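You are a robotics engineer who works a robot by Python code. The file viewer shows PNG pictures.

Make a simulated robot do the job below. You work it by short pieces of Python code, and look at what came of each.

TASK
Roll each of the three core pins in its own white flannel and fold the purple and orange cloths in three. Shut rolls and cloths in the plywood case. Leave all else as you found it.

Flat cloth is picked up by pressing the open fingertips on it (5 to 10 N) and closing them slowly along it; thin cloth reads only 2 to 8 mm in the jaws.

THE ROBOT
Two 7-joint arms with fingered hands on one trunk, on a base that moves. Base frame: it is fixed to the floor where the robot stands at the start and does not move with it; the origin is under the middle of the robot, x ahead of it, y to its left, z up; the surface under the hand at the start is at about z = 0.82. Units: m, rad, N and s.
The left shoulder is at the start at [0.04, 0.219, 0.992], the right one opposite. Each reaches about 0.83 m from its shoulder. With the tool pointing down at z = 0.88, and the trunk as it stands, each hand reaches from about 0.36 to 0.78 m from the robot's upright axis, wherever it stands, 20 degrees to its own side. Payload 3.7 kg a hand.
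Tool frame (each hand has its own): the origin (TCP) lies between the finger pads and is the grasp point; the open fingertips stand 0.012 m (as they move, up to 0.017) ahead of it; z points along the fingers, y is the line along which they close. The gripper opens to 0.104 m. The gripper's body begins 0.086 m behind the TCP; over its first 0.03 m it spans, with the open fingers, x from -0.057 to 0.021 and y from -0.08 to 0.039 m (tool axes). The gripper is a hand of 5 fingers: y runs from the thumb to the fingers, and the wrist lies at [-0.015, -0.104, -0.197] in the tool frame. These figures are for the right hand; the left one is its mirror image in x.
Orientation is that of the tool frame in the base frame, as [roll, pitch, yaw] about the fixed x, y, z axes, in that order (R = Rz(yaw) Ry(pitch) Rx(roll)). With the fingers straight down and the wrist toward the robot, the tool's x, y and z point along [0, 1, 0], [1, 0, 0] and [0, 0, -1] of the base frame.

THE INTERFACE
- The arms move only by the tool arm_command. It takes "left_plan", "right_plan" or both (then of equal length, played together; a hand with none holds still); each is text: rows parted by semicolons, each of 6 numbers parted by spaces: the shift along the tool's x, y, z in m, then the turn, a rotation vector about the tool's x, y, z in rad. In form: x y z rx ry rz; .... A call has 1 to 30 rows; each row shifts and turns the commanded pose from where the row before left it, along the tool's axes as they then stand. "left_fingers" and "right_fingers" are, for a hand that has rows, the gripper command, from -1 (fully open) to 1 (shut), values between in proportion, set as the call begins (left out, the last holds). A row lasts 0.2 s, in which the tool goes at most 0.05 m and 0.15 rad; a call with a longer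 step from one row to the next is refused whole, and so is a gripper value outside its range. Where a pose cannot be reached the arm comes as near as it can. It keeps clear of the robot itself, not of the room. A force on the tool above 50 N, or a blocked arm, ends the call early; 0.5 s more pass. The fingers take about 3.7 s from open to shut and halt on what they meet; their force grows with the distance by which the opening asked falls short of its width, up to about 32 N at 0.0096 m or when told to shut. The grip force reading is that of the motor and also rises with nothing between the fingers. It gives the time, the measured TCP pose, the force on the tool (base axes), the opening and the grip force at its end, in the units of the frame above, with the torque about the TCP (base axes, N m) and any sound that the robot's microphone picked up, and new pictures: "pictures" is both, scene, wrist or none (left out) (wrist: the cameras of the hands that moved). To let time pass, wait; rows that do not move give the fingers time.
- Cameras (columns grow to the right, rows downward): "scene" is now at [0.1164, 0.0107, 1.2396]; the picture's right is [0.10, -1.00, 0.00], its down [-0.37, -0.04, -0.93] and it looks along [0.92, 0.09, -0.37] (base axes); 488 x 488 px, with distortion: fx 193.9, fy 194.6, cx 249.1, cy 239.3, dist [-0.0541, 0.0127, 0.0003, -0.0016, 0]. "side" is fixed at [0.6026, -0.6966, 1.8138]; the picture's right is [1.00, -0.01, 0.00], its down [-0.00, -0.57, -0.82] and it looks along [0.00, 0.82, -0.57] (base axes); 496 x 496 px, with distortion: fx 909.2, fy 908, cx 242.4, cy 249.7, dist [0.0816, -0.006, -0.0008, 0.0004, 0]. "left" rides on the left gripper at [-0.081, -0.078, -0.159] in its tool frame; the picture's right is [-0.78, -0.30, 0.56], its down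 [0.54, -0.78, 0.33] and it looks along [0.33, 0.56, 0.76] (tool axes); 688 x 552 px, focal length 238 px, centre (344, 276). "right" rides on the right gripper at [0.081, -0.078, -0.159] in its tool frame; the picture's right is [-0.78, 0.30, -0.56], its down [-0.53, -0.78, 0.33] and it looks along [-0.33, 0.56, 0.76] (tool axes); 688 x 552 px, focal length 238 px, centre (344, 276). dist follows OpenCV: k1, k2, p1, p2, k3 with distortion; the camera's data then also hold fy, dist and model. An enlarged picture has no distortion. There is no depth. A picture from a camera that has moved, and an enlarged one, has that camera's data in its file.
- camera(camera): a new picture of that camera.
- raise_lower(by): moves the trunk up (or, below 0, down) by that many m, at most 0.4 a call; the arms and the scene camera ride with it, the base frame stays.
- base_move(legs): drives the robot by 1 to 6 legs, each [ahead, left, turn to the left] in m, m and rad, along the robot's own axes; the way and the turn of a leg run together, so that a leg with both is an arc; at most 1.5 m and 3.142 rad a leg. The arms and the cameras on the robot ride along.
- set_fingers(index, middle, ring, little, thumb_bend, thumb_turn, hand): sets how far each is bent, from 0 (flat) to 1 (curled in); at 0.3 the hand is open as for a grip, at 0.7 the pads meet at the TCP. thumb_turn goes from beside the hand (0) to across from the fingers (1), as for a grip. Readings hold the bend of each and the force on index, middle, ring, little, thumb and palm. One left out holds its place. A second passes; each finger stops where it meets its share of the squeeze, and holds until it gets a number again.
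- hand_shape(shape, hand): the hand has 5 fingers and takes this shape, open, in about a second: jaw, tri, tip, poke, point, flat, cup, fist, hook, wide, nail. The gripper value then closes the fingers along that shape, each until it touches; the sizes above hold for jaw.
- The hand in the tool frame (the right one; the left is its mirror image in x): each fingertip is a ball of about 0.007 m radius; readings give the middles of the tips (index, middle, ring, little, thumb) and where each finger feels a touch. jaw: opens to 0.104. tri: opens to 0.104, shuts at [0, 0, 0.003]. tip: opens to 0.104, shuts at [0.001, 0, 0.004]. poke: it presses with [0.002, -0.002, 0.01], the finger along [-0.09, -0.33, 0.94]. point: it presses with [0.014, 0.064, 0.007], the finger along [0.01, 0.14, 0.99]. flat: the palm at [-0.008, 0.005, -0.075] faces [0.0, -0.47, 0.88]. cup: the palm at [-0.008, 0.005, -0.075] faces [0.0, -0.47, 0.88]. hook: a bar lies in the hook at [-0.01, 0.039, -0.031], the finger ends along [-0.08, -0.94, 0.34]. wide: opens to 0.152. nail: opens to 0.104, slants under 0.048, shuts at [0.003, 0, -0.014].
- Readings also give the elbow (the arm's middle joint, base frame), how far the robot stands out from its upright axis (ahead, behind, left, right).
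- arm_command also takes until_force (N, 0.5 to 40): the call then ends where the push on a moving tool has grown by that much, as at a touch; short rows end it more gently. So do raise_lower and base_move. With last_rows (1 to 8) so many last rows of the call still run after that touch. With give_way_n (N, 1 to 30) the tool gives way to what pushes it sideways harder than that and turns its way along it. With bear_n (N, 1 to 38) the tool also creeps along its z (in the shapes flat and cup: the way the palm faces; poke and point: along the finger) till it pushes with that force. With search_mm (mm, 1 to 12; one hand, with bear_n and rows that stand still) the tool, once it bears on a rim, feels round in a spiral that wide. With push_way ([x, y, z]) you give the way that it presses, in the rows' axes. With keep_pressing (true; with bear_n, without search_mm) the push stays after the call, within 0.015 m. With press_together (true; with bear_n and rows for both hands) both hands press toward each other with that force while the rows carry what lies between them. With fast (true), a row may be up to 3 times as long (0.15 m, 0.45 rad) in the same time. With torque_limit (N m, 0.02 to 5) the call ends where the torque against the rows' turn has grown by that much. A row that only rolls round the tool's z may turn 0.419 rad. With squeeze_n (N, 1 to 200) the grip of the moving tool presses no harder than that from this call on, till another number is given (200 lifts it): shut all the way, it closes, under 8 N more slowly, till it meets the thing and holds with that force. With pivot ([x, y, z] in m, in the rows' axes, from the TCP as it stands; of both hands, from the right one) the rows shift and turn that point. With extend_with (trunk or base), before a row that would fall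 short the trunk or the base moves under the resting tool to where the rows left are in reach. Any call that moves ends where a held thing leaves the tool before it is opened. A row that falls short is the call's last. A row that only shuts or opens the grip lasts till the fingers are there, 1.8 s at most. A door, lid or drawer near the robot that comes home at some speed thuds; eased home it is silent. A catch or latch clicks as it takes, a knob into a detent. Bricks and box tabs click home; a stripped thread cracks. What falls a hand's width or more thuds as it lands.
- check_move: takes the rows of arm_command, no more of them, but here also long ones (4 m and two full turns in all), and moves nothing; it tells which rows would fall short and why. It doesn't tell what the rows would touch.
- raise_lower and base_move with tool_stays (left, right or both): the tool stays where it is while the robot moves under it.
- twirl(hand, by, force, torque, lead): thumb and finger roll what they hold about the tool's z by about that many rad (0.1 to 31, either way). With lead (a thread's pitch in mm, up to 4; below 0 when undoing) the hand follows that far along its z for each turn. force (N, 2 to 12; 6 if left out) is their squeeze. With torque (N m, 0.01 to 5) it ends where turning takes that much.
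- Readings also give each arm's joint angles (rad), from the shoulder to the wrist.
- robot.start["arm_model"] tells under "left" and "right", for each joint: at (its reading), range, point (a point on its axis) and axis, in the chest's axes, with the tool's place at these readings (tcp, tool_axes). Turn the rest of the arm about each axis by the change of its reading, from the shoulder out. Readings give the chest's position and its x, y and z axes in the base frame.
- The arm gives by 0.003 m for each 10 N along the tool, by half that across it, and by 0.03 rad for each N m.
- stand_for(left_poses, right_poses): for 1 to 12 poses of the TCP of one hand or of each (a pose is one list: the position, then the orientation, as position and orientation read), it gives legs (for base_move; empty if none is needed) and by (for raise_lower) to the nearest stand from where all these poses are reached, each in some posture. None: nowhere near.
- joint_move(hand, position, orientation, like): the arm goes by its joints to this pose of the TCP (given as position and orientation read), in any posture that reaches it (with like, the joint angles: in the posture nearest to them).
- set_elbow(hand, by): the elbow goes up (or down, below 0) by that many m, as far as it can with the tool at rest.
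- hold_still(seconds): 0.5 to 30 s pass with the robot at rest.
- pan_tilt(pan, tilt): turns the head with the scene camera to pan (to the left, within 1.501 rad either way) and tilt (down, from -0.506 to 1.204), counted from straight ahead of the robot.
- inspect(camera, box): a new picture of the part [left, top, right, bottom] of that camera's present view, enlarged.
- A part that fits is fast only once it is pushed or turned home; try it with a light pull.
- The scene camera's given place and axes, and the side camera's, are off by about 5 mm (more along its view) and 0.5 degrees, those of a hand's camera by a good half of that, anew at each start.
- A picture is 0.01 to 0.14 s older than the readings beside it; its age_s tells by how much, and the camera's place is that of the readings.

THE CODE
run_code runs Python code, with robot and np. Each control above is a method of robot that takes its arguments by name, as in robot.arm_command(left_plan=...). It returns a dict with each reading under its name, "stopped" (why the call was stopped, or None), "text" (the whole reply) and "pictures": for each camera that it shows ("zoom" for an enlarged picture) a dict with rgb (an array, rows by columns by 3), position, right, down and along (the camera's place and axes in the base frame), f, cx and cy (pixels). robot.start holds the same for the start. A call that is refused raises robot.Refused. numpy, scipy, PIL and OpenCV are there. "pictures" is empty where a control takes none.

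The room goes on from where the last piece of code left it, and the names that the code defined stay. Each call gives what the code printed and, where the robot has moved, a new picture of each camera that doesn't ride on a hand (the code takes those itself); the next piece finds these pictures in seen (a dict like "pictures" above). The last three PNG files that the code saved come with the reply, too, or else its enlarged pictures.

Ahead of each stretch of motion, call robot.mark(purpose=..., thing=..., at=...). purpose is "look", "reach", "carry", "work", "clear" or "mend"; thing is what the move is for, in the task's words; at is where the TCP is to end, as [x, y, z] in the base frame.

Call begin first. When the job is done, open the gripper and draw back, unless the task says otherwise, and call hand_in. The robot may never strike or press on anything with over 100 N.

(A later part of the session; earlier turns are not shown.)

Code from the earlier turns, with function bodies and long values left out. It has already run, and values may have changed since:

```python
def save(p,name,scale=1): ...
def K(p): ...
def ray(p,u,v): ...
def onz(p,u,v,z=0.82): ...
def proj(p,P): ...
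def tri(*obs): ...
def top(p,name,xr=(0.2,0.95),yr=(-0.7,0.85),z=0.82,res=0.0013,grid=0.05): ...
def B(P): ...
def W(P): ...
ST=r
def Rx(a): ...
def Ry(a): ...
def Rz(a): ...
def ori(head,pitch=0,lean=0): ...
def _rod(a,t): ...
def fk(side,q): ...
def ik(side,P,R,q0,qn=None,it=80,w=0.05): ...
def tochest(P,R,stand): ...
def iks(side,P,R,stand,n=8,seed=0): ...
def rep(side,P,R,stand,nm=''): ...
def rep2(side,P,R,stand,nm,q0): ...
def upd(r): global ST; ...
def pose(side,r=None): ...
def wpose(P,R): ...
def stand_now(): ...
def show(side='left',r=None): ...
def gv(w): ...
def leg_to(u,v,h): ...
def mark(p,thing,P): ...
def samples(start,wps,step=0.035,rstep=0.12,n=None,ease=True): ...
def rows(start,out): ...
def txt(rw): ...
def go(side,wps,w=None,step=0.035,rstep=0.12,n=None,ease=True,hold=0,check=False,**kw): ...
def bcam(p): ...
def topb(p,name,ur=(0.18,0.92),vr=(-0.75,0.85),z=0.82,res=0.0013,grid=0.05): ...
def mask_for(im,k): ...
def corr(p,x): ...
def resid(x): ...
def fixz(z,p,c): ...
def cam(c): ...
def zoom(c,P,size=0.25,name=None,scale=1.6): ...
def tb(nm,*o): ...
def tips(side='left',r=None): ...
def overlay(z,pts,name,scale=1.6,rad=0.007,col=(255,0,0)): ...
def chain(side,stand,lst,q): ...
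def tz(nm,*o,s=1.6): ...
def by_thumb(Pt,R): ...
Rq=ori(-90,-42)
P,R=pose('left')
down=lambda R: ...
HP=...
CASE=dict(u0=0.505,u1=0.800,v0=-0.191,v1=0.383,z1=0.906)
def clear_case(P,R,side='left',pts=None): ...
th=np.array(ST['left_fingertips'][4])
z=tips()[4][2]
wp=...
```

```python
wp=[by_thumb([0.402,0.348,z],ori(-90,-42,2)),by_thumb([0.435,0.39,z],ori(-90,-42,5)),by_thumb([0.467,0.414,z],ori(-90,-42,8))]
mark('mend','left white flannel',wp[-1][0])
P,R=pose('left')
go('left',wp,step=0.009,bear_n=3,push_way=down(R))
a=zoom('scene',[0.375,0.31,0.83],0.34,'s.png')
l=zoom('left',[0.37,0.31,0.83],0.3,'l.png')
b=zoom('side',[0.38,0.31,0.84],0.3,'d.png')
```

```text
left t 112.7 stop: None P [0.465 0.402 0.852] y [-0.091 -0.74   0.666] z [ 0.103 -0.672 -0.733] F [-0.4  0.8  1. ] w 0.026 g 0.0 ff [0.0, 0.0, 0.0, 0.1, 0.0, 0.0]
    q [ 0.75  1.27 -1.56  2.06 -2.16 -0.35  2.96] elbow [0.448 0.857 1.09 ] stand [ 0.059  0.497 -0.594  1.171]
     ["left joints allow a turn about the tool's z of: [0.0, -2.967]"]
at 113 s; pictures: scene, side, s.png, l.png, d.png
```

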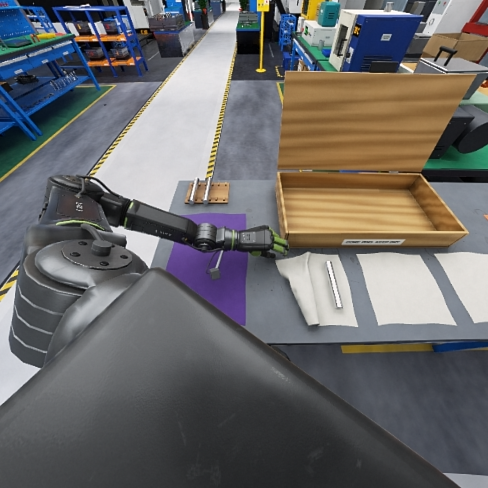

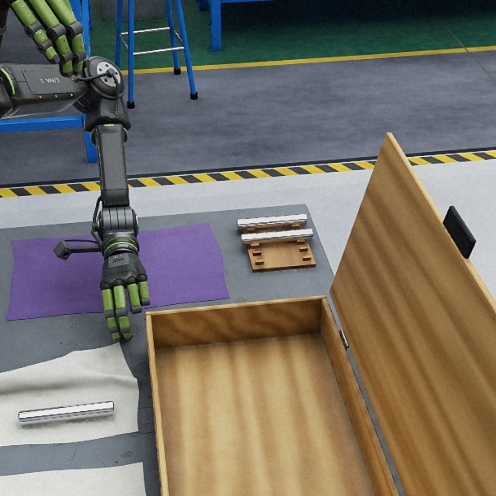

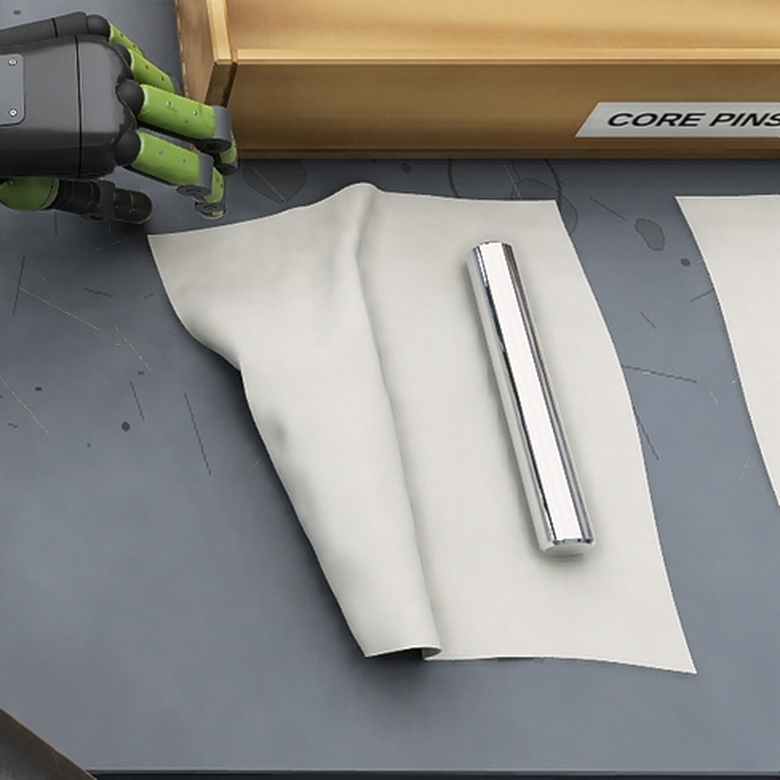

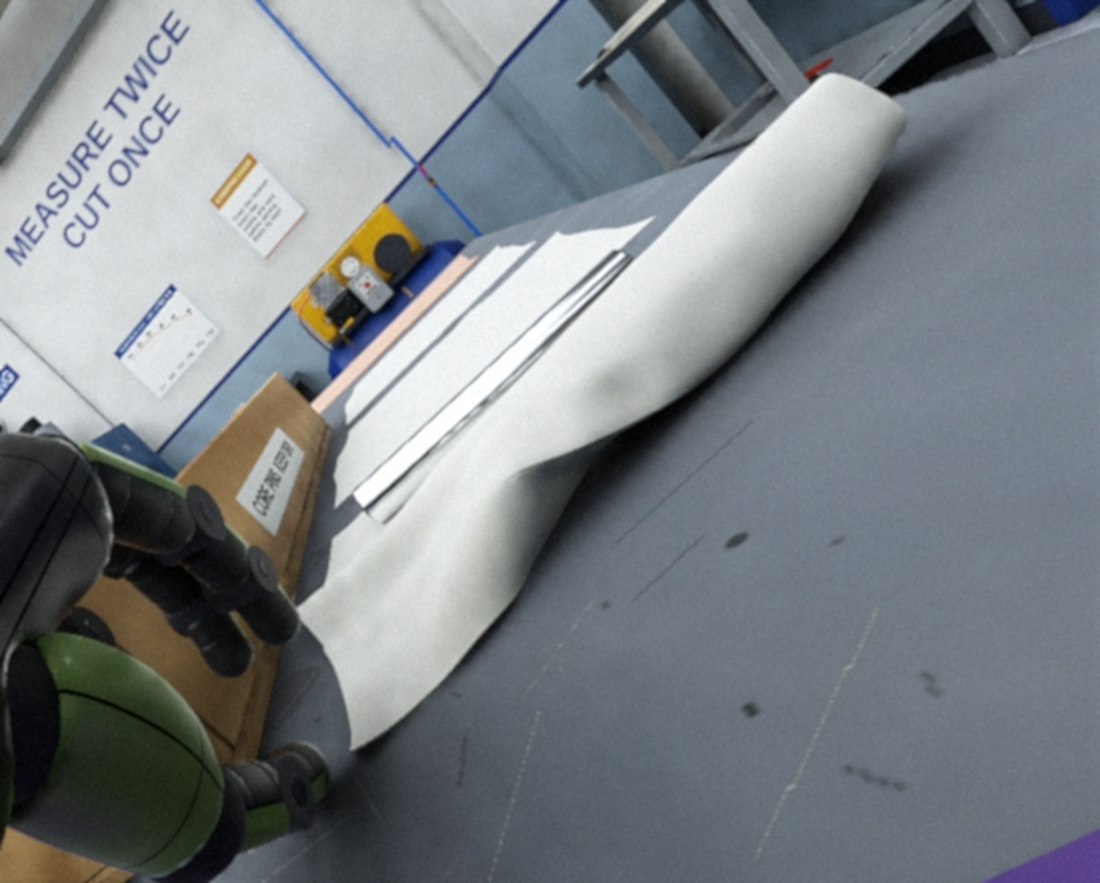

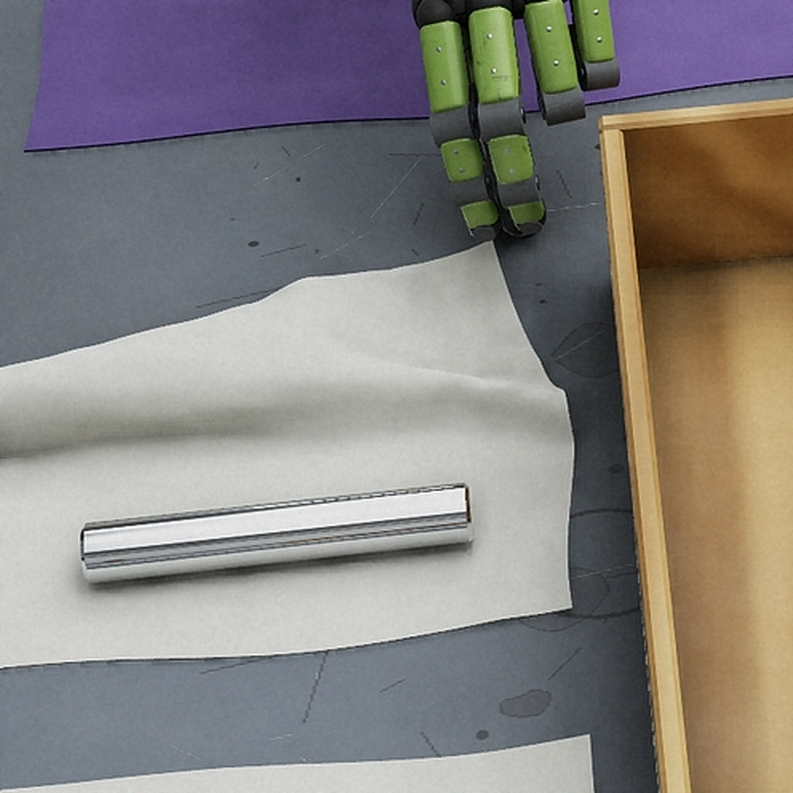

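```python
topb(a,'s.png',ur=(0.24,0.51),vr=(0.17,0.44),z=0.828,res=0.0003,grid=0.02)
tz('arch L',(a,366,656),(l,895,100))
tz('edge kink',(a,241,365),(l,515,472),(b,305,279))
tz('far corner',(a,148,236),(l,351,750),(b,494,240))
for uv in [(84,552),(470,514)]: print(B(onz(b,uv[0]/1.6,uv[1]/1.6,0.834)))
Wst=(-0.05,0.45,-0.45,1.17)
lstR=[('pre',[0.22,0.32,0.875],ori(15,-35)),('in',[0.275,0.32,0.85],ori(15,-38)),('out',[0.275,0.42,0.85],ori(15,-38)),('pinch',[0.305,0.39,0.836],ori(80,10)),('up',[0.305,0.345,0.885],ori(80,-10)),('end',[0.305,0.30,0.86],ori(80,-30))]
for q0 in [np.array([0.3,0.7,-0.8,2,-1,1,0]),np.array([0.3,0.7,-0.8,2,1,-1,0]),np.array([0.3,0.7,-0.8,2,-1,0.5,-2]),np.array([0.3,0.7,-0.8,2,0,0.5,2])]:
    chain('right',Wst,lstR,q0);print()
print(go('left',[(np.array([0.44,0.39,0.89]),ori(-90,-25)),(np.array([0.43,0.30,0.90]),ori(-90,0))],check=True))
```

```text
arch L [0.261 0.343 0.851] [0.003, 0.003]
edge kink [0.383 0.374 0.846] [0.0044, 0.0039, 0.0035]
far corner [0.457 0.409 0.828] [0.0034, 0.003, 0.0023]
[0.306 0.245 0.834]
[0.445 0.245 0.834]
  pre          [ 0.38  0.79 -1.39  2.47 -0.52 -0.91  1.11] err 0.000 elbow [-0.12  0.    0.95]
  in           [ 0.43  0.7  -1.36  2.25 -0.56 -0.77  1.19] err 0.000 elbow [-0.09  0.02  0.94]
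  out          [ 0.36  0.38 -1.45  2.17 -0.64 -0.97  1.07] err 0.000 elbow [-0.05  0.1   0.89]
  pinch        [ 1.03  0.14 -1.35  1.65  1.25 -1.31 -0.45] err 0.000 elbow [0.13 0.09 1.01]
  up           [ 0.96  0.4  -1.15  1.75  1.56 -1.15 -0.73] err 0.000 elbow [0.07 0.03 1.01]
  end          [ 0.73  0.51 -0.96  1.58  1.93 -1.13 -1.25] err 0.000 elbow [0.01 0.02 0.96]

  pre          [ 0.37  0.79 -1.39  2.47 -0.52 -0.91  1.1 ] err 0.000 elbow [-0.12  0.    0.95]
  in           [ 0.43  0.7  -1.36  2.25 -0.56 -0.77  1.19] err 0.000 elbow [-0.09  0.02  0.94]
  out          [ 0.36  0.38 -1.45  2.17 -0.64 -0.97  1.07] err 0.000 elbow [-0.05  0.1   0.89]
  pinch        [ 1.03  0.14 -1.35  1.65  1.25 -1.31 -0.45] err 0.000 elbow [0.13 0.09 1.01]
  up           [ 0.96  0.4  -1.15  1.75  1.56 -1.15 -0.73] err 0.000 elbow [0.07 0.03 1.01]
  end          [ 0.73  0.51 -0.96  1.58  1.93 -1.13 -1.25] err 0.000 elbow [0.01 0.02 0.96]

  pre          [-0.35  0.38 -0.6   2.49 -2.84  0.74 -2.98] err 0.145 elbow [-0.23  0.18  0.88]
  in           [-0.2   0.32 -0.63  2.27 -2.84  0.6  -2.98] err 0.127 elbow [-0.19  0.17  0.87]
  out          [-0.32  0.04 -0.78  2.25 -2.84  0.71 -2.98] err 0.277 elbow [-0.19  0.28  0.86]
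  pinch        [ 1.39  0.13 -1.75  1.63 -1.6   0.94 -2.98] err 0.185 elbow [0.16 0.08 1.11]
  up           [ 0.99  0.36 -1.16  1.7  -1.57  1.16 -2.98] err 0.303 elbow [0.08 0.04 1.01]
  end          [ 0.59  0.22 -0.54  1.45 -1.55  1.47 -2.98] err 0.465 elbow [0.03 0.1  0.92]

  pre          [ 0.38  0.79 -1.39  2.47 -0.52 -0.91  1.11] err 0.000 elbow [-0.12  0.    0.95]
  in           [ 0.43  0.7  -1.36  2.25 -0.56 -0.77  1.19] err 0.000 elbow [-0.09  0.02  0.94]
  out          [ 0.36  0.38 -1.45  2.17 -0.64 -0.97  1.07] err 0.000 elbow [-0.05  0.1   0.89]
  pinch        [ 1.03  0.14 -1.35  1.65  1.25 -1.31 -0.45] err 0.000 elbow [0.13 0.09 1.01]
  up           [ 0.96  0.4  -1.15  1.75  1.56 -1.15 -0.73] err 0.000 elbow [0.07 0.03 1.01]
  end          [ 0.73  0.51 -0.96  1.58  1.93 -1.13 -1.25] err 0.000 elbow [0.01 0.02 0.96]

every row is in reach
left fingertips at the last pose, as now bent (base frame): [[0.375, 0.337, 0.896], [0.393, 0.34, 0.896], [0.405, 0.368, 0.955], [0.416, 0.371, 0.962], [0.378, 0.379, 0.897]]
at 113 s; pictures: scene, side, s.png
```

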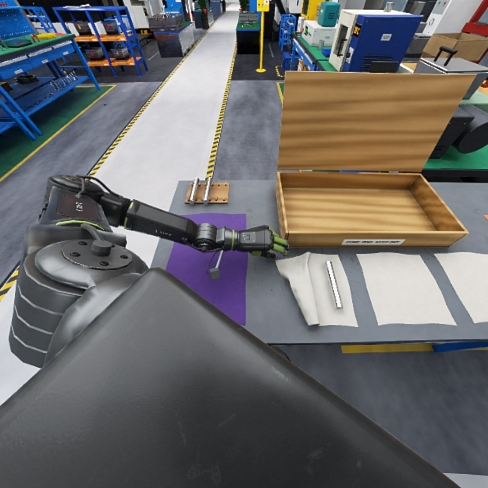

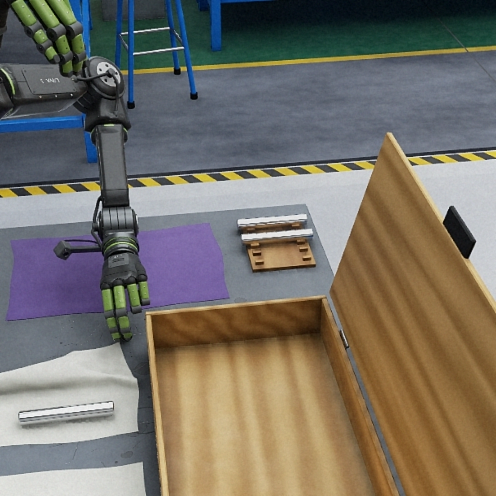

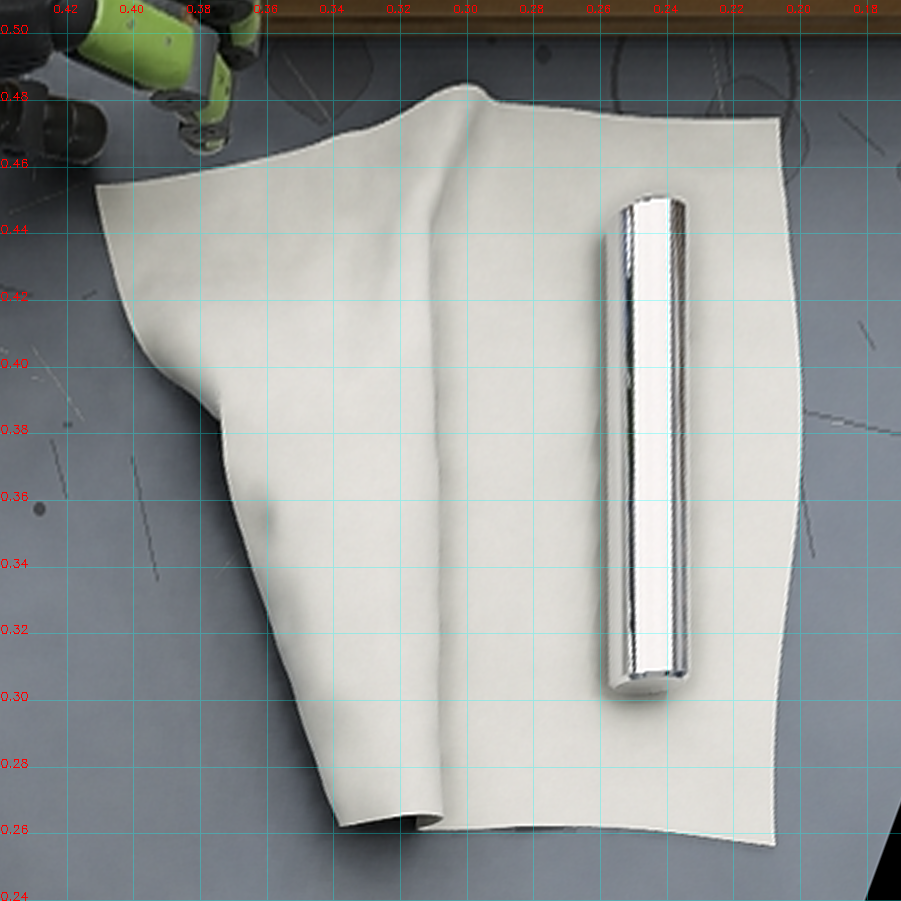

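```python
mark('mend','left white flannel',[0.44,0.30,0.91])
go('left',[(np.array([0.45,0.40,0.875]),ori(-90,-35,5)),(np.array([0.43,0.33,0.905]),ori(-90,-10))],w=0.036,step=0.025)
r=upd(robot.base_move(legs=[leg_to(*Wst[:3])],tool_stays='left'));show()
st=stand_now();Ppre=np.array([0.215,0.325,0.92]);Rr=ori(15,-30)
q=rep2('right',Ppre,Rr,st,'pre',np.array([0.38,0.79,-1.39,2.3,-0.52,-0.91,1.11]))
q0=np.array(ST['right_joint angles'])
for t in np.linspace(0,1,9):
    p,Rt,pts,_=fk('right',q0+(q-q0)*t);print((Rz(st[2])@p+[st[0],st[1],st[3]]).round(2),(Rz(st[2])@pts[3]+[st[0],st[1],st[3]]).round(2))
print(go('right',[(Ppre+[0.03,-0.03,0.15],ori(0,-10)),(Ppre,Rr)],check=True))
```

```text
left t 115.5 stop: None P [0.429 0.33  0.904] y [-0.004 -0.986  0.169] z [ 0.001 -0.169 -0.986] F [-0.2 -0.1  0.2] w 0.0347 g 0.1 ff [0.1, 0.0, 0.1, 0.1, 0.0, 0.0]
    q [ 2.06  0.64 -2.53  2.23  0.15 -0.32  1.66] elbow [0.516 0.671 1.28 ] stand [ 0.059  0.497 -0.594  1.171]
     ["left joints allow a turn about the tool's z of: [6.283, -2.269]"]
left t 118.5 stop: None P [0.429 0.328 0.905] y [-0.005 -0.985  0.171] z [-0.001 -0.171 -0.985] F [0.  0.2 0.3] w 0.0347 g 0.0 ff [0.1, 0.0, 0.1, 0.0, 0.0, 0.0]
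    q [ 2.04  0.61 -2.56  1.83  0.12  0.15  1.58] elbow [0.381 0.676 1.276] stand [-0.049  0.448 -0.452  1.172]
  pre          [ 0.48  0.72 -1.33  2.49 -0.23 -1.17  0.93] err 0.092 elbow [-0.09  0.01  0.95]
[0.32 0.25 1.41] [0.02 0.14 1.44]
[0.39 0.31 1.32] [0.07 0.09 1.39]
[0.42 0.37 1.25] [0.1  0.05 1.32]
[0.42 0.41 1.22] [0.11 0.02 1.24]
[0.43 0.4  1.19] [ 0.11 -0.    1.16]
[0.43 0.37 1.14] [ 0.08 -0.01  1.09]
[0.4  0.33 1.05] [ 0.03 -0.01  1.03]
[0.33 0.3  0.96] [-0.02 -0.    0.98]
[0.23 0.3  0.88] [-0.09  0.01  0.95]
right hand would fall short: row 11, 12, 13, 14, 15, 16 (row 11: joint 4 at its end (1 is at the shoulder); short by 0.004 m and 0.0 rad; the last pose is in reach with the trunk moved by 0.05 m; with extend_with the robot looks for a place from which the rows are in reach)
right fingertips at the last pose, as now bent (base frame): [[0.21, 0.379, 0.947], [0.218, 0.364, 0.947], [0.223, 0.347, 0.95], [0.218, 0.329, 0.966], [0.119, 0.333, 0.889]]
at 118 s; pictures: scene, side
```

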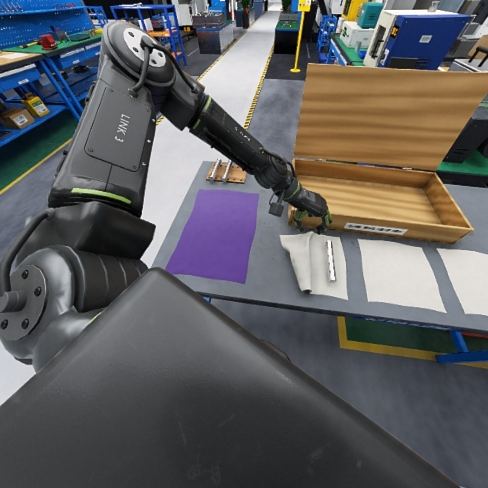

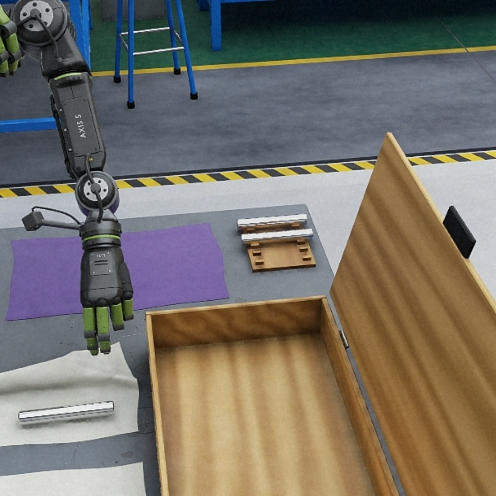

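```python
wp=[(np.array([0.32,0.20,1.15]),ori(0,-10)),(np.array([0.26,0.27,0.95]),ori(10,-30)),(np.array([0.235,0.325,0.875]),ori(15,-36))]
rest=[(np.array([0.275,0.325,0.85]),ori(15,-38)),(np.array([0.275,0.42,0.85]),ori(15,-38)),(np.array([0.305,0.39,0.836]),ori(80,10)),(np.array([0.305,0.345,0.885]),ori(80,-10)),(np.array([0.305,0.30,0.86]),ori(80,-30))]
def chk(side,wps): 
    return robot.check_move(**{side+'_plan':txt(rows(pose(side),wps))})['text'].split('\n')[0]
print(chk('right',wp+rest))
q=np.array(ST['right_joint angles'])
for i,(p,r) in enumerate(samples(pose('right'),wp+rest,step=0.08,rstep=0.25,n=20)): q=rep2('right',p,r,st,str(p.round(2)),q)
```

```text
right hand would fall short: row 2, 3, 4, 5, 6, 7 (row 2: joint 4 at its end (1 is at the shoulder); short by 0.095 m and 0.175 rad; another posture of the arm reaches the last pose; with extend_with the robot looks for a place from which the rows are in reach)
  [0.33 0.24 1.37] [ 2.44  0.25 -1.44  1.25 -1.41  1.77 -2.15] err 0.000 elbow [0.04 0.09 1.41]
  [0.33 0.23 1.31] [ 2.29  0.4  -1.36  1.56 -1.51  1.68 -2.09] err 0.000 elbow [0.04 0.04 1.37]
  [0.32 0.21 1.24] [ 2.06  0.55 -1.28  1.86 -1.67  1.59 -2.09] err 0.000 elbow [ 0.04 -0.01  1.31]
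  [0.32 0.2  1.17] [ 1.81  0.67 -1.21  2.08 -1.84  1.48 -2.14] err 0.000 elbow [ 0.04 -0.04  1.24]
  [0.31 0.21 1.1 ] [ 1.55  0.77 -1.2   2.3  -2.12  1.37 -2.1 ] err 0.000 elbow [ 0.02 -0.06  1.17]
  [0.29 0.23 1.03] [ 1.22  0.8  -1.21  2.49 -2.54  1.3  -2.05] err 0.001 elbow [-0.   -0.06  1.1 ]
  [0.26 0.26 0.96] [ 0.56  0.72 -1.01  2.49 -2.84  1.23 -2.3 ] err 0.096 elbow [-0.07 -0.01  0.97]
  [0.24 0.31 0.9 ] [-0.24  0.31 -0.61  2.49 -2.84  0.92 -2.98] err 0.141 elbow [-0.2   0.18  0.87]
  [0.27 0.32 0.85] [-0.22  0.3  -0.64  2.27 -2.84  0.62 -2.98] err 0.138 elbow [-0.19  0.18  0.87]
  [0.28 0.4  0.85] [-0.3   0.08 -0.76  2.25 -2.84  0.69 -2.98] err 0.253 elbow [-0.19  0.26  0.86]
  [0.28 0.42 0.85] [-0.13  0.14 -0.88  2.25 -2.84  0.85 -2.98] err 0.227 elbow [-0.15  0.22  0.86]
  [0.28 0.42 0.85] [ 0.34  0.33 -1.17  2.19 -2.84  0.97 -2.82] err 0.114 elbow [-0.05  0.11  0.89]
  [0.29 0.41 0.84] [ 0.94  0.39 -1.59  2.11 -2.81  0.88 -2.52] err 0.000 elbow [0.06 0.04 0.99]
  [0.3  0.41 0.84] [ 1.32  0.31 -1.85  1.99 -2.46  0.69 -2.56] err 0.000 elbow [0.12 0.03 1.09]
  [0.3  0.4  0.84] [ 1.72  0.08 -2.19  1.85 -1.99  0.34 -2.72] err 0.000 elbow [0.17 0.09 1.21]
  [0.3  0.39 0.84] [ 1.45  0.14 -1.84  1.68 -1.6   0.81 -2.98] err 0.154 elbow [0.16 0.07 1.13]
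  [0.3  0.37 0.86] [ 1.23  0.28 -1.53  1.69 -1.58  0.99 -2.98] err 0.237 elbow [0.12 0.04 1.07]
  [0.3  0.34 0.88] [ 0.91  0.36 -1.06  1.68 -1.56  1.2  -2.98] err 0.328 elbow [0.07 0.04 0.99]
  [0.3  0.31 0.87] [ 0.67  0.29 -0.72  1.55 -1.55  1.36 -2.98] err 0.417 elbow [0.04 0.07 0.94]
  [0.3  0.3  0.86] [ 0.59  0.22 -0.55  1.44 -1.55  1.46 -2.98] err 0.465 elbow [0.03 0.1  0.92]
at 118 s; pictures: scene, side
```

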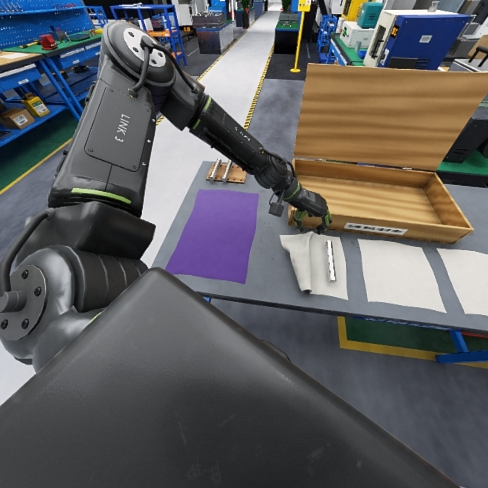

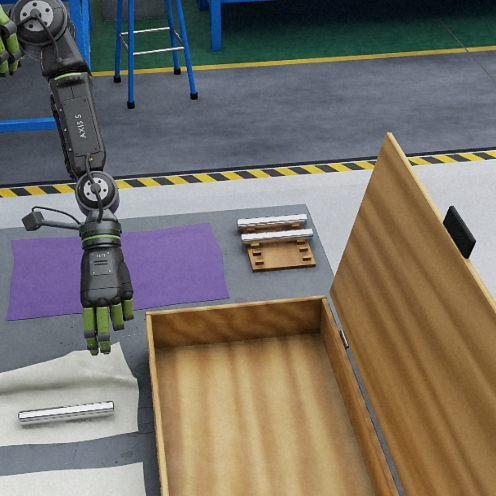

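```python
Ppre=np.array([0.275,0.20,0.92]);Rr=ori(15,-28)
q=rep2('right',Ppre,Rr,st,'pre',np.array([0.38,0.79,-1.39,2.3,-0.52,-0.91,1.11]))
q0=np.array(ST['right_joint angles'])
for t in np.linspace(0,1,9):
    p,Rt,pts,_=fk('right',q0+(q-q0)*t);print((Rz(st[2])@p+[st[0],st[1],st[3]]).round(2),(Rz(st[2])@pts[3]+[st[0],st[1],st[3]]).round(2))
for pp,rr_ in [([0.29,0.20,0.91],ori(5,-25)),([0.31,0.18,0.92],ori(10,-20)),([0.245,0.325,0.865],ori(15,-38))]: rep2('right',pp,rr_,st,str(pp),q)
```

```text
pre          [ 0.68  1.04 -1.14  2.38  0.26 -0.7   0.87] err 0.000 elbow [-0.12 -0.06  1.04]
[0.32 0.25 1.41] [0.02 0.14 1.44]
[0.37 0.3  1.34] [0.06 0.08 1.39]
[0.39 0.34 1.3 ] [0.08 0.03 1.33]
[0.4  0.35 1.29] [ 0.08 -0.    1.26]
[0.42 0.32 1.27] [ 0.06 -0.03  1.19]
[0.43 0.27 1.21] [ 0.03 -0.05  1.13]
[0.42 0.23 1.12] [-0.01 -0.06  1.09]
[0.36 0.2  1.02] [-0.07 -0.06  1.05]
[0.28 0.2  0.92] [-0.12 -0.06  1.04]
  [0.29, 0.2, 0.91] [ 0.69  0.9  -1.16  2.38  0.15 -0.98  0.99] err 0.000 elbow [-0.09 -0.04  1.01]
  [0.31, 0.18, 0.92] [ 0.79  0.91 -1.08  2.27  0.5  -0.92  0.75] err 0.000 elbow [-0.07 -0.05  1.03]
  [0.245, 0.325, 0.865] [ 0.38  0.73 -1.38  2.36 -0.6  -0.84  1.17] err 0.000 elbow [-0.11  0.01  0.94]
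at 118 s; pictures: none, as the robot has not moved
```

```python
mark('mend','left white flannel',[0.275,0.325,0.85])
p,o=wpose(Ppre,Rr)
r=upd(robot.joint_move(hand='right',position=p,orientation=o,like=[float(x) for x in q]));show('right')
upd(robot.hand_shape(shape='tri',hand='right'))
Rr=ori(12,-38)
wp=[(np.array([0.255,0.28,0.895]),ori(12,-34)),(np.array([0.248,0.328,0.868]),Rr)]
print(chk('right',wp))
go('right',wp,w=0.022,n=15)
print(tips('right'))
rr=zoom('right',[0.275,0.33,0.84],0.16,'r.png')
a=zoom('scene',[0.3,0.33,0.84],0.24);overlay(a,tips('right'),'s.png')
```

```text
right t 123.4 stop: None P [0.275 0.2   0.92 ] y [0.853 0.229 0.469] z [ 0.455  0.116 -0.883] F [0.9 2.2 0.1] w 0.1038 g 0.0 ff [0.1, 0.0, 0.0, 0.1, 0.0, 0.0]
    q [ 0.64  1.04 -1.1   2.4   0.26 -0.71  0.86] elbow [-0.122 -0.054  1.037] stand [-0.049  0.448 -0.452  1.172]
every row is in reach
right t 127.7 stop: None P [0.248 0.329 0.869] y [0.773 0.164 0.613] z [ 0.598  0.132 -0.79 ] F [ 1.8  2.7 -0.4] w 0.0228 g 0.1 ff [0.1, 0.0, 0.0, 0.0, 0.0, 0.1]
    q [ 0.17  0.65 -1.19  2.37 -0.56 -0.83  0.97] elbow [-0.138  0.051  0.914] stand [-0.049  0.448 -0.452  1.172]
     ["right joints allow a turn about the tool's z of: [0.873, -2.269]"]
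[[0.262 0.34  0.877]
 [0.266 0.323 0.876]
 [0.214 0.295 0.907]
 [0.212 0.282 0.913]
 [0.234 0.326 0.854]]
at 128 s; pictures: scene, side, r.png, s.png
```

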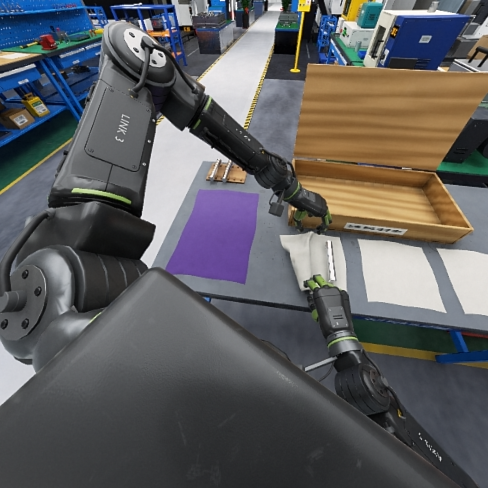

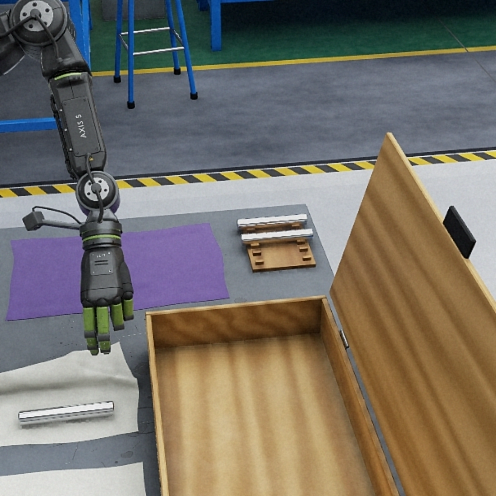

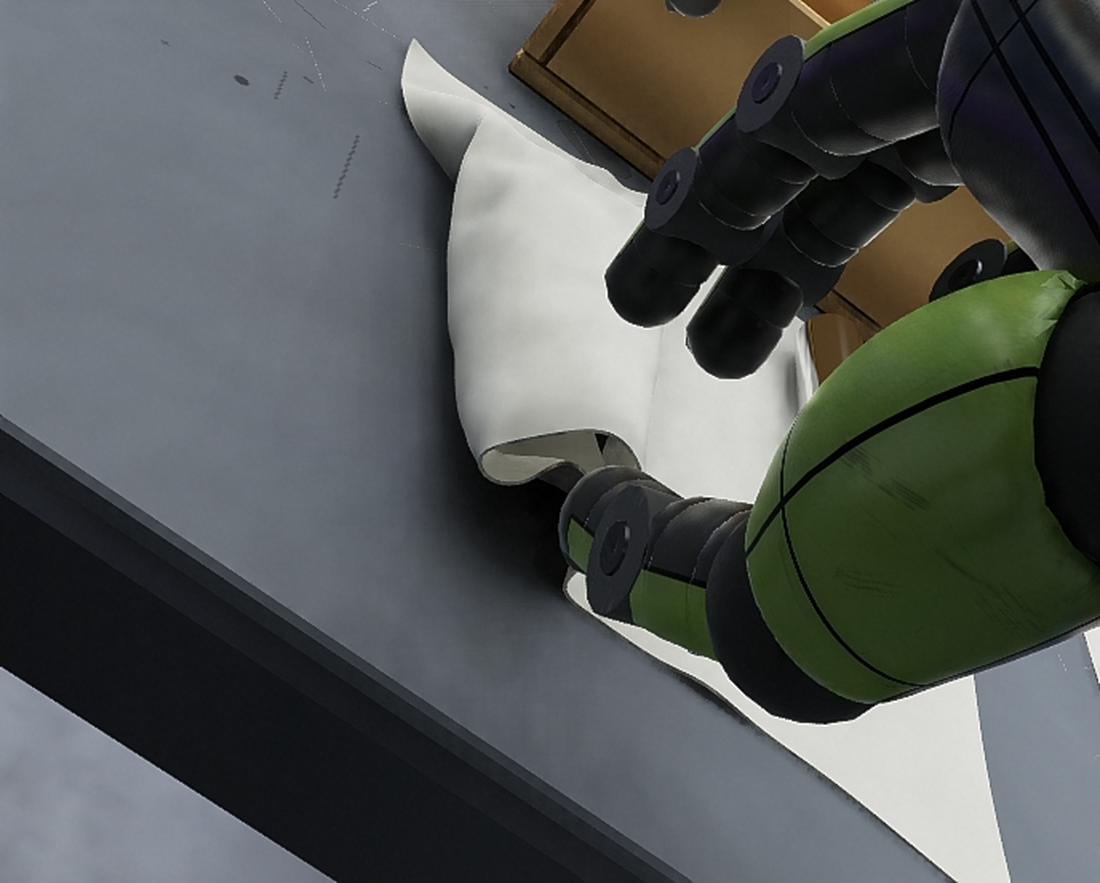

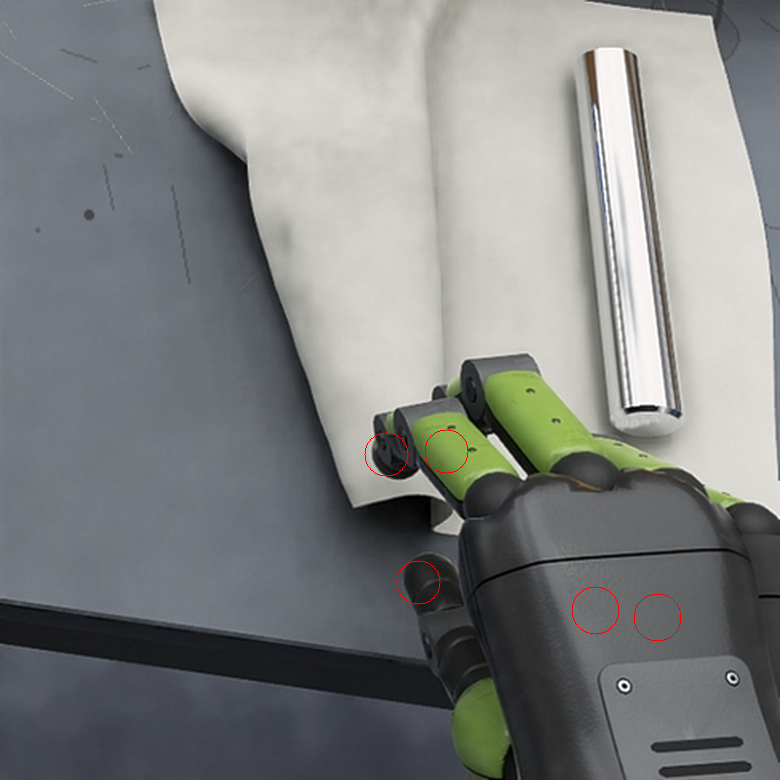

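```python
r2=zoom('right',[0.268,0.33,0.84],0.06,'r.png')
tz('fold L',(a,353,506),(rr,481,463))
tz('base end',(a,433,532),(rr,565,590))
tz('top R',(a,428,496),(rr,612,433))
tz('thumb',(a,432,578),(rr,600,505))
a2=zoom('scene',[0.265,0.33,0.84],0.09,'s.png')
```

```text
fold L [0.261 0.341 0.837] [0.0002, 0.0002]
base end [0.261 0.314 0.826] [0.0001, 0.0001]
top R [0.26  0.325 0.857] [0.0018, 0.0018]
thumb [0.234 0.325 0.859] [0.0018, 0.0018]
at 128 s; pictures: r.png, s.png
```

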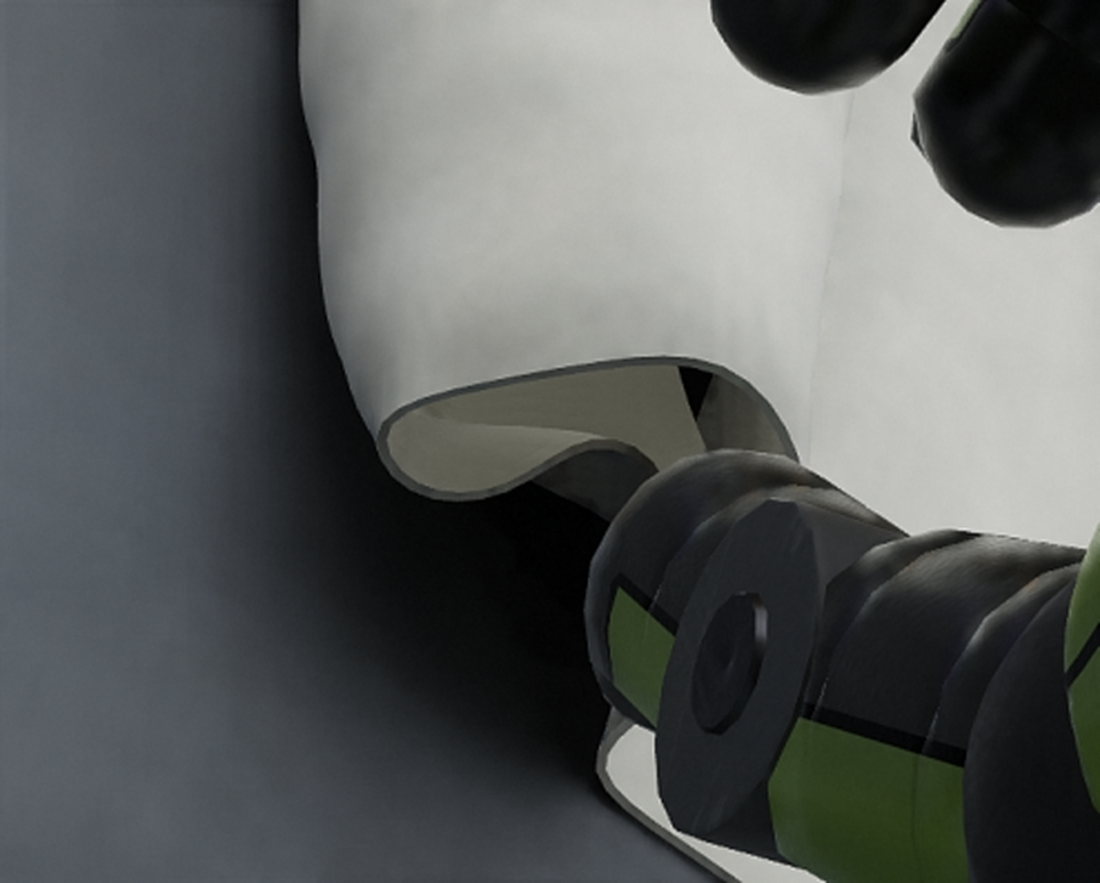

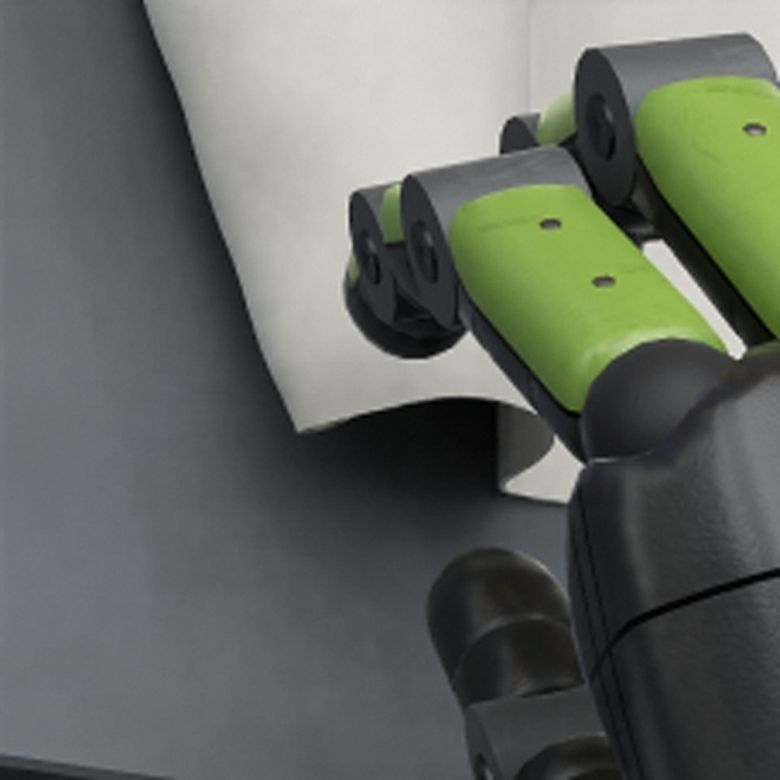

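```python
thR=np.array([0,-0.025,0.003])
def btR(Pt,R): return (np.array(Pt)-R@thR,R)
Rr=ori(10,-40)
go('right',[btR([0.243,0.323,0.842],Rr),btR([0.262,0.323,0.840],Rr),btR([0.284,0.324,0.841],Rr)],w=0.035,step=0.008)
r2=zoom('right',[0.28,0.33,0.84],0.12,'r.png')
a=zoom('scene',[0.33,0.33,0.84],0.28,'s.png')
```

```text
right t 130.6 stop: None P [0.301 0.326 0.859] y [0.755 0.13  0.642] z [ 0.632  0.114 -0.766] F [ 1.5  2.9 -0.3] w 0.0349 g 0.0 ff [0.1, 0.0, 0.0, 0.1, 0.1, 0.1]
    q [ 0.23  0.53 -1.14  2.21 -0.55 -0.77  1.  ] elbow [-0.107  0.071  0.899] stand [-0.049  0.448 -0.452  1.172]
     ["right joints allow a turn about the tool's z of: [1.222, -2.269]"]
at 131 s; pictures: scene, side, r.png, s.png
```

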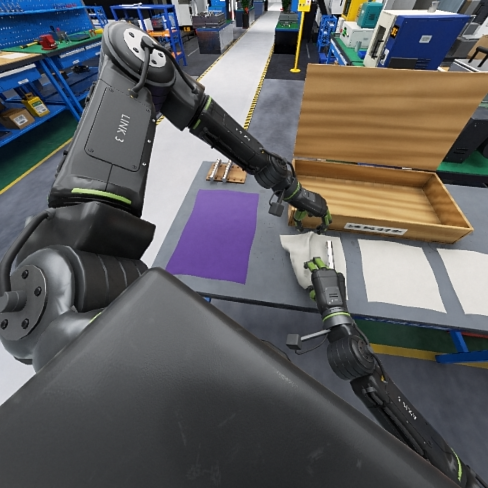

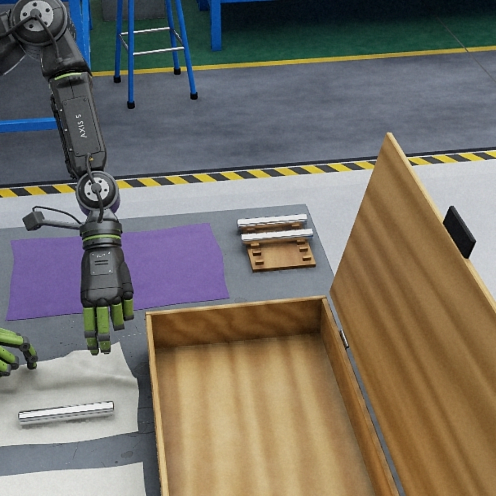

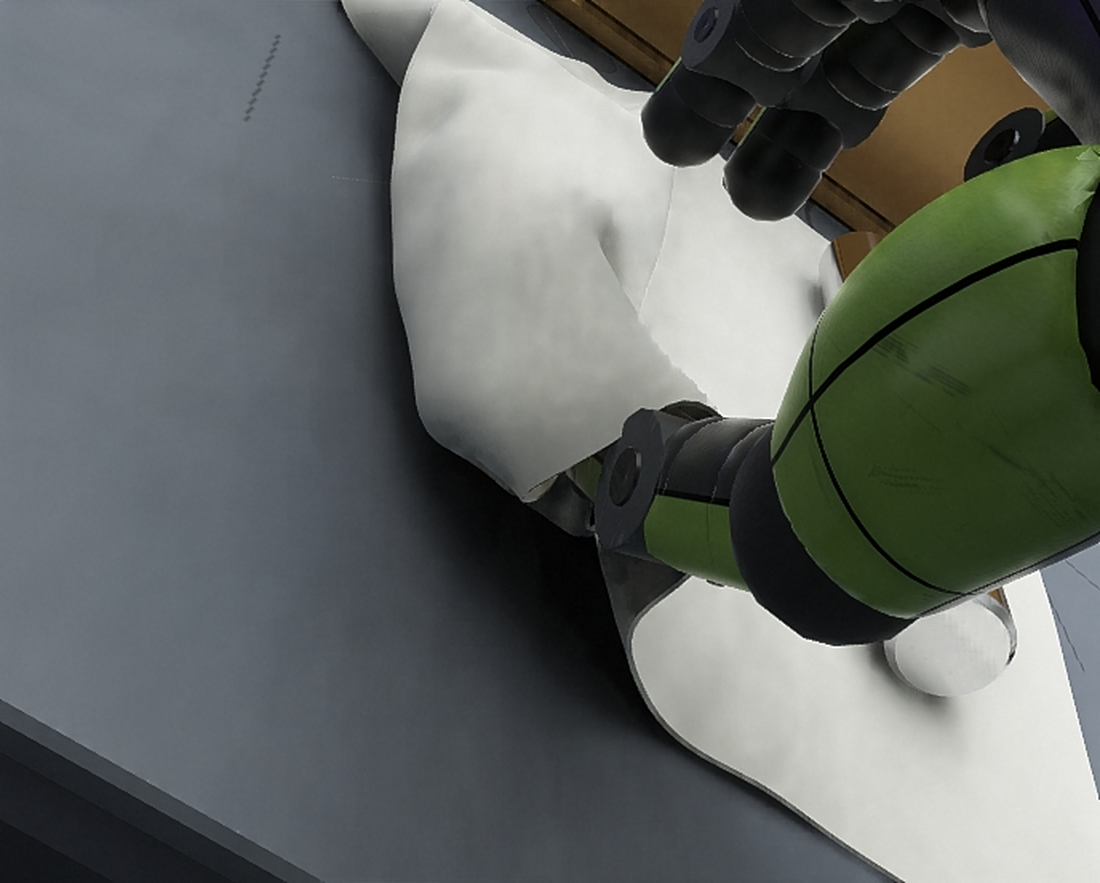

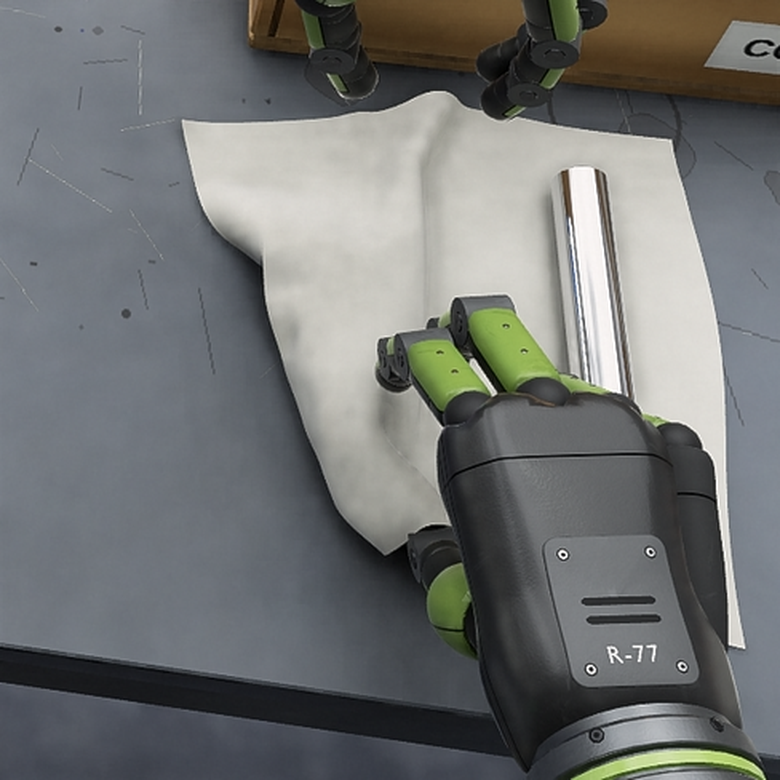

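```python
go('right',[btR([0.288,0.338,0.852],Rr),btR([0.294,0.365,0.852],Rr),btR([0.294,0.39,0.845],Rr)],step=0.008)
r2=zoom('right',[0.3,0.38,0.84],0.16,'r.png')
a=zoom('scene',[0.35,0.34,0.84],0.3,'s.png')
l=zoom('left',[0.33,0.37,0.835],0.2,'l.png')
```

```text
right t 133.3 stop: None P [0.311 0.393 0.864] y [0.754 0.136 0.642] z [ 0.634  0.105 -0.766] F [ 1.5  2.8 -0.3] w 0.0349 g 0.0 ff [0.0, 0.0, 0.0, 0.0, 0.0, 0.0]
    q [ 0.22  0.32 -1.23  2.14 -0.63 -0.89  0.92] elbow [-0.077  0.127  0.874] stand [-0.049  0.448 -0.452  1.171]
     ["right joints allow a turn about the tool's z of: [0.873, -2.443]"]
at 133 s; pictures: scene, side, r.png, s.png, l.png
```

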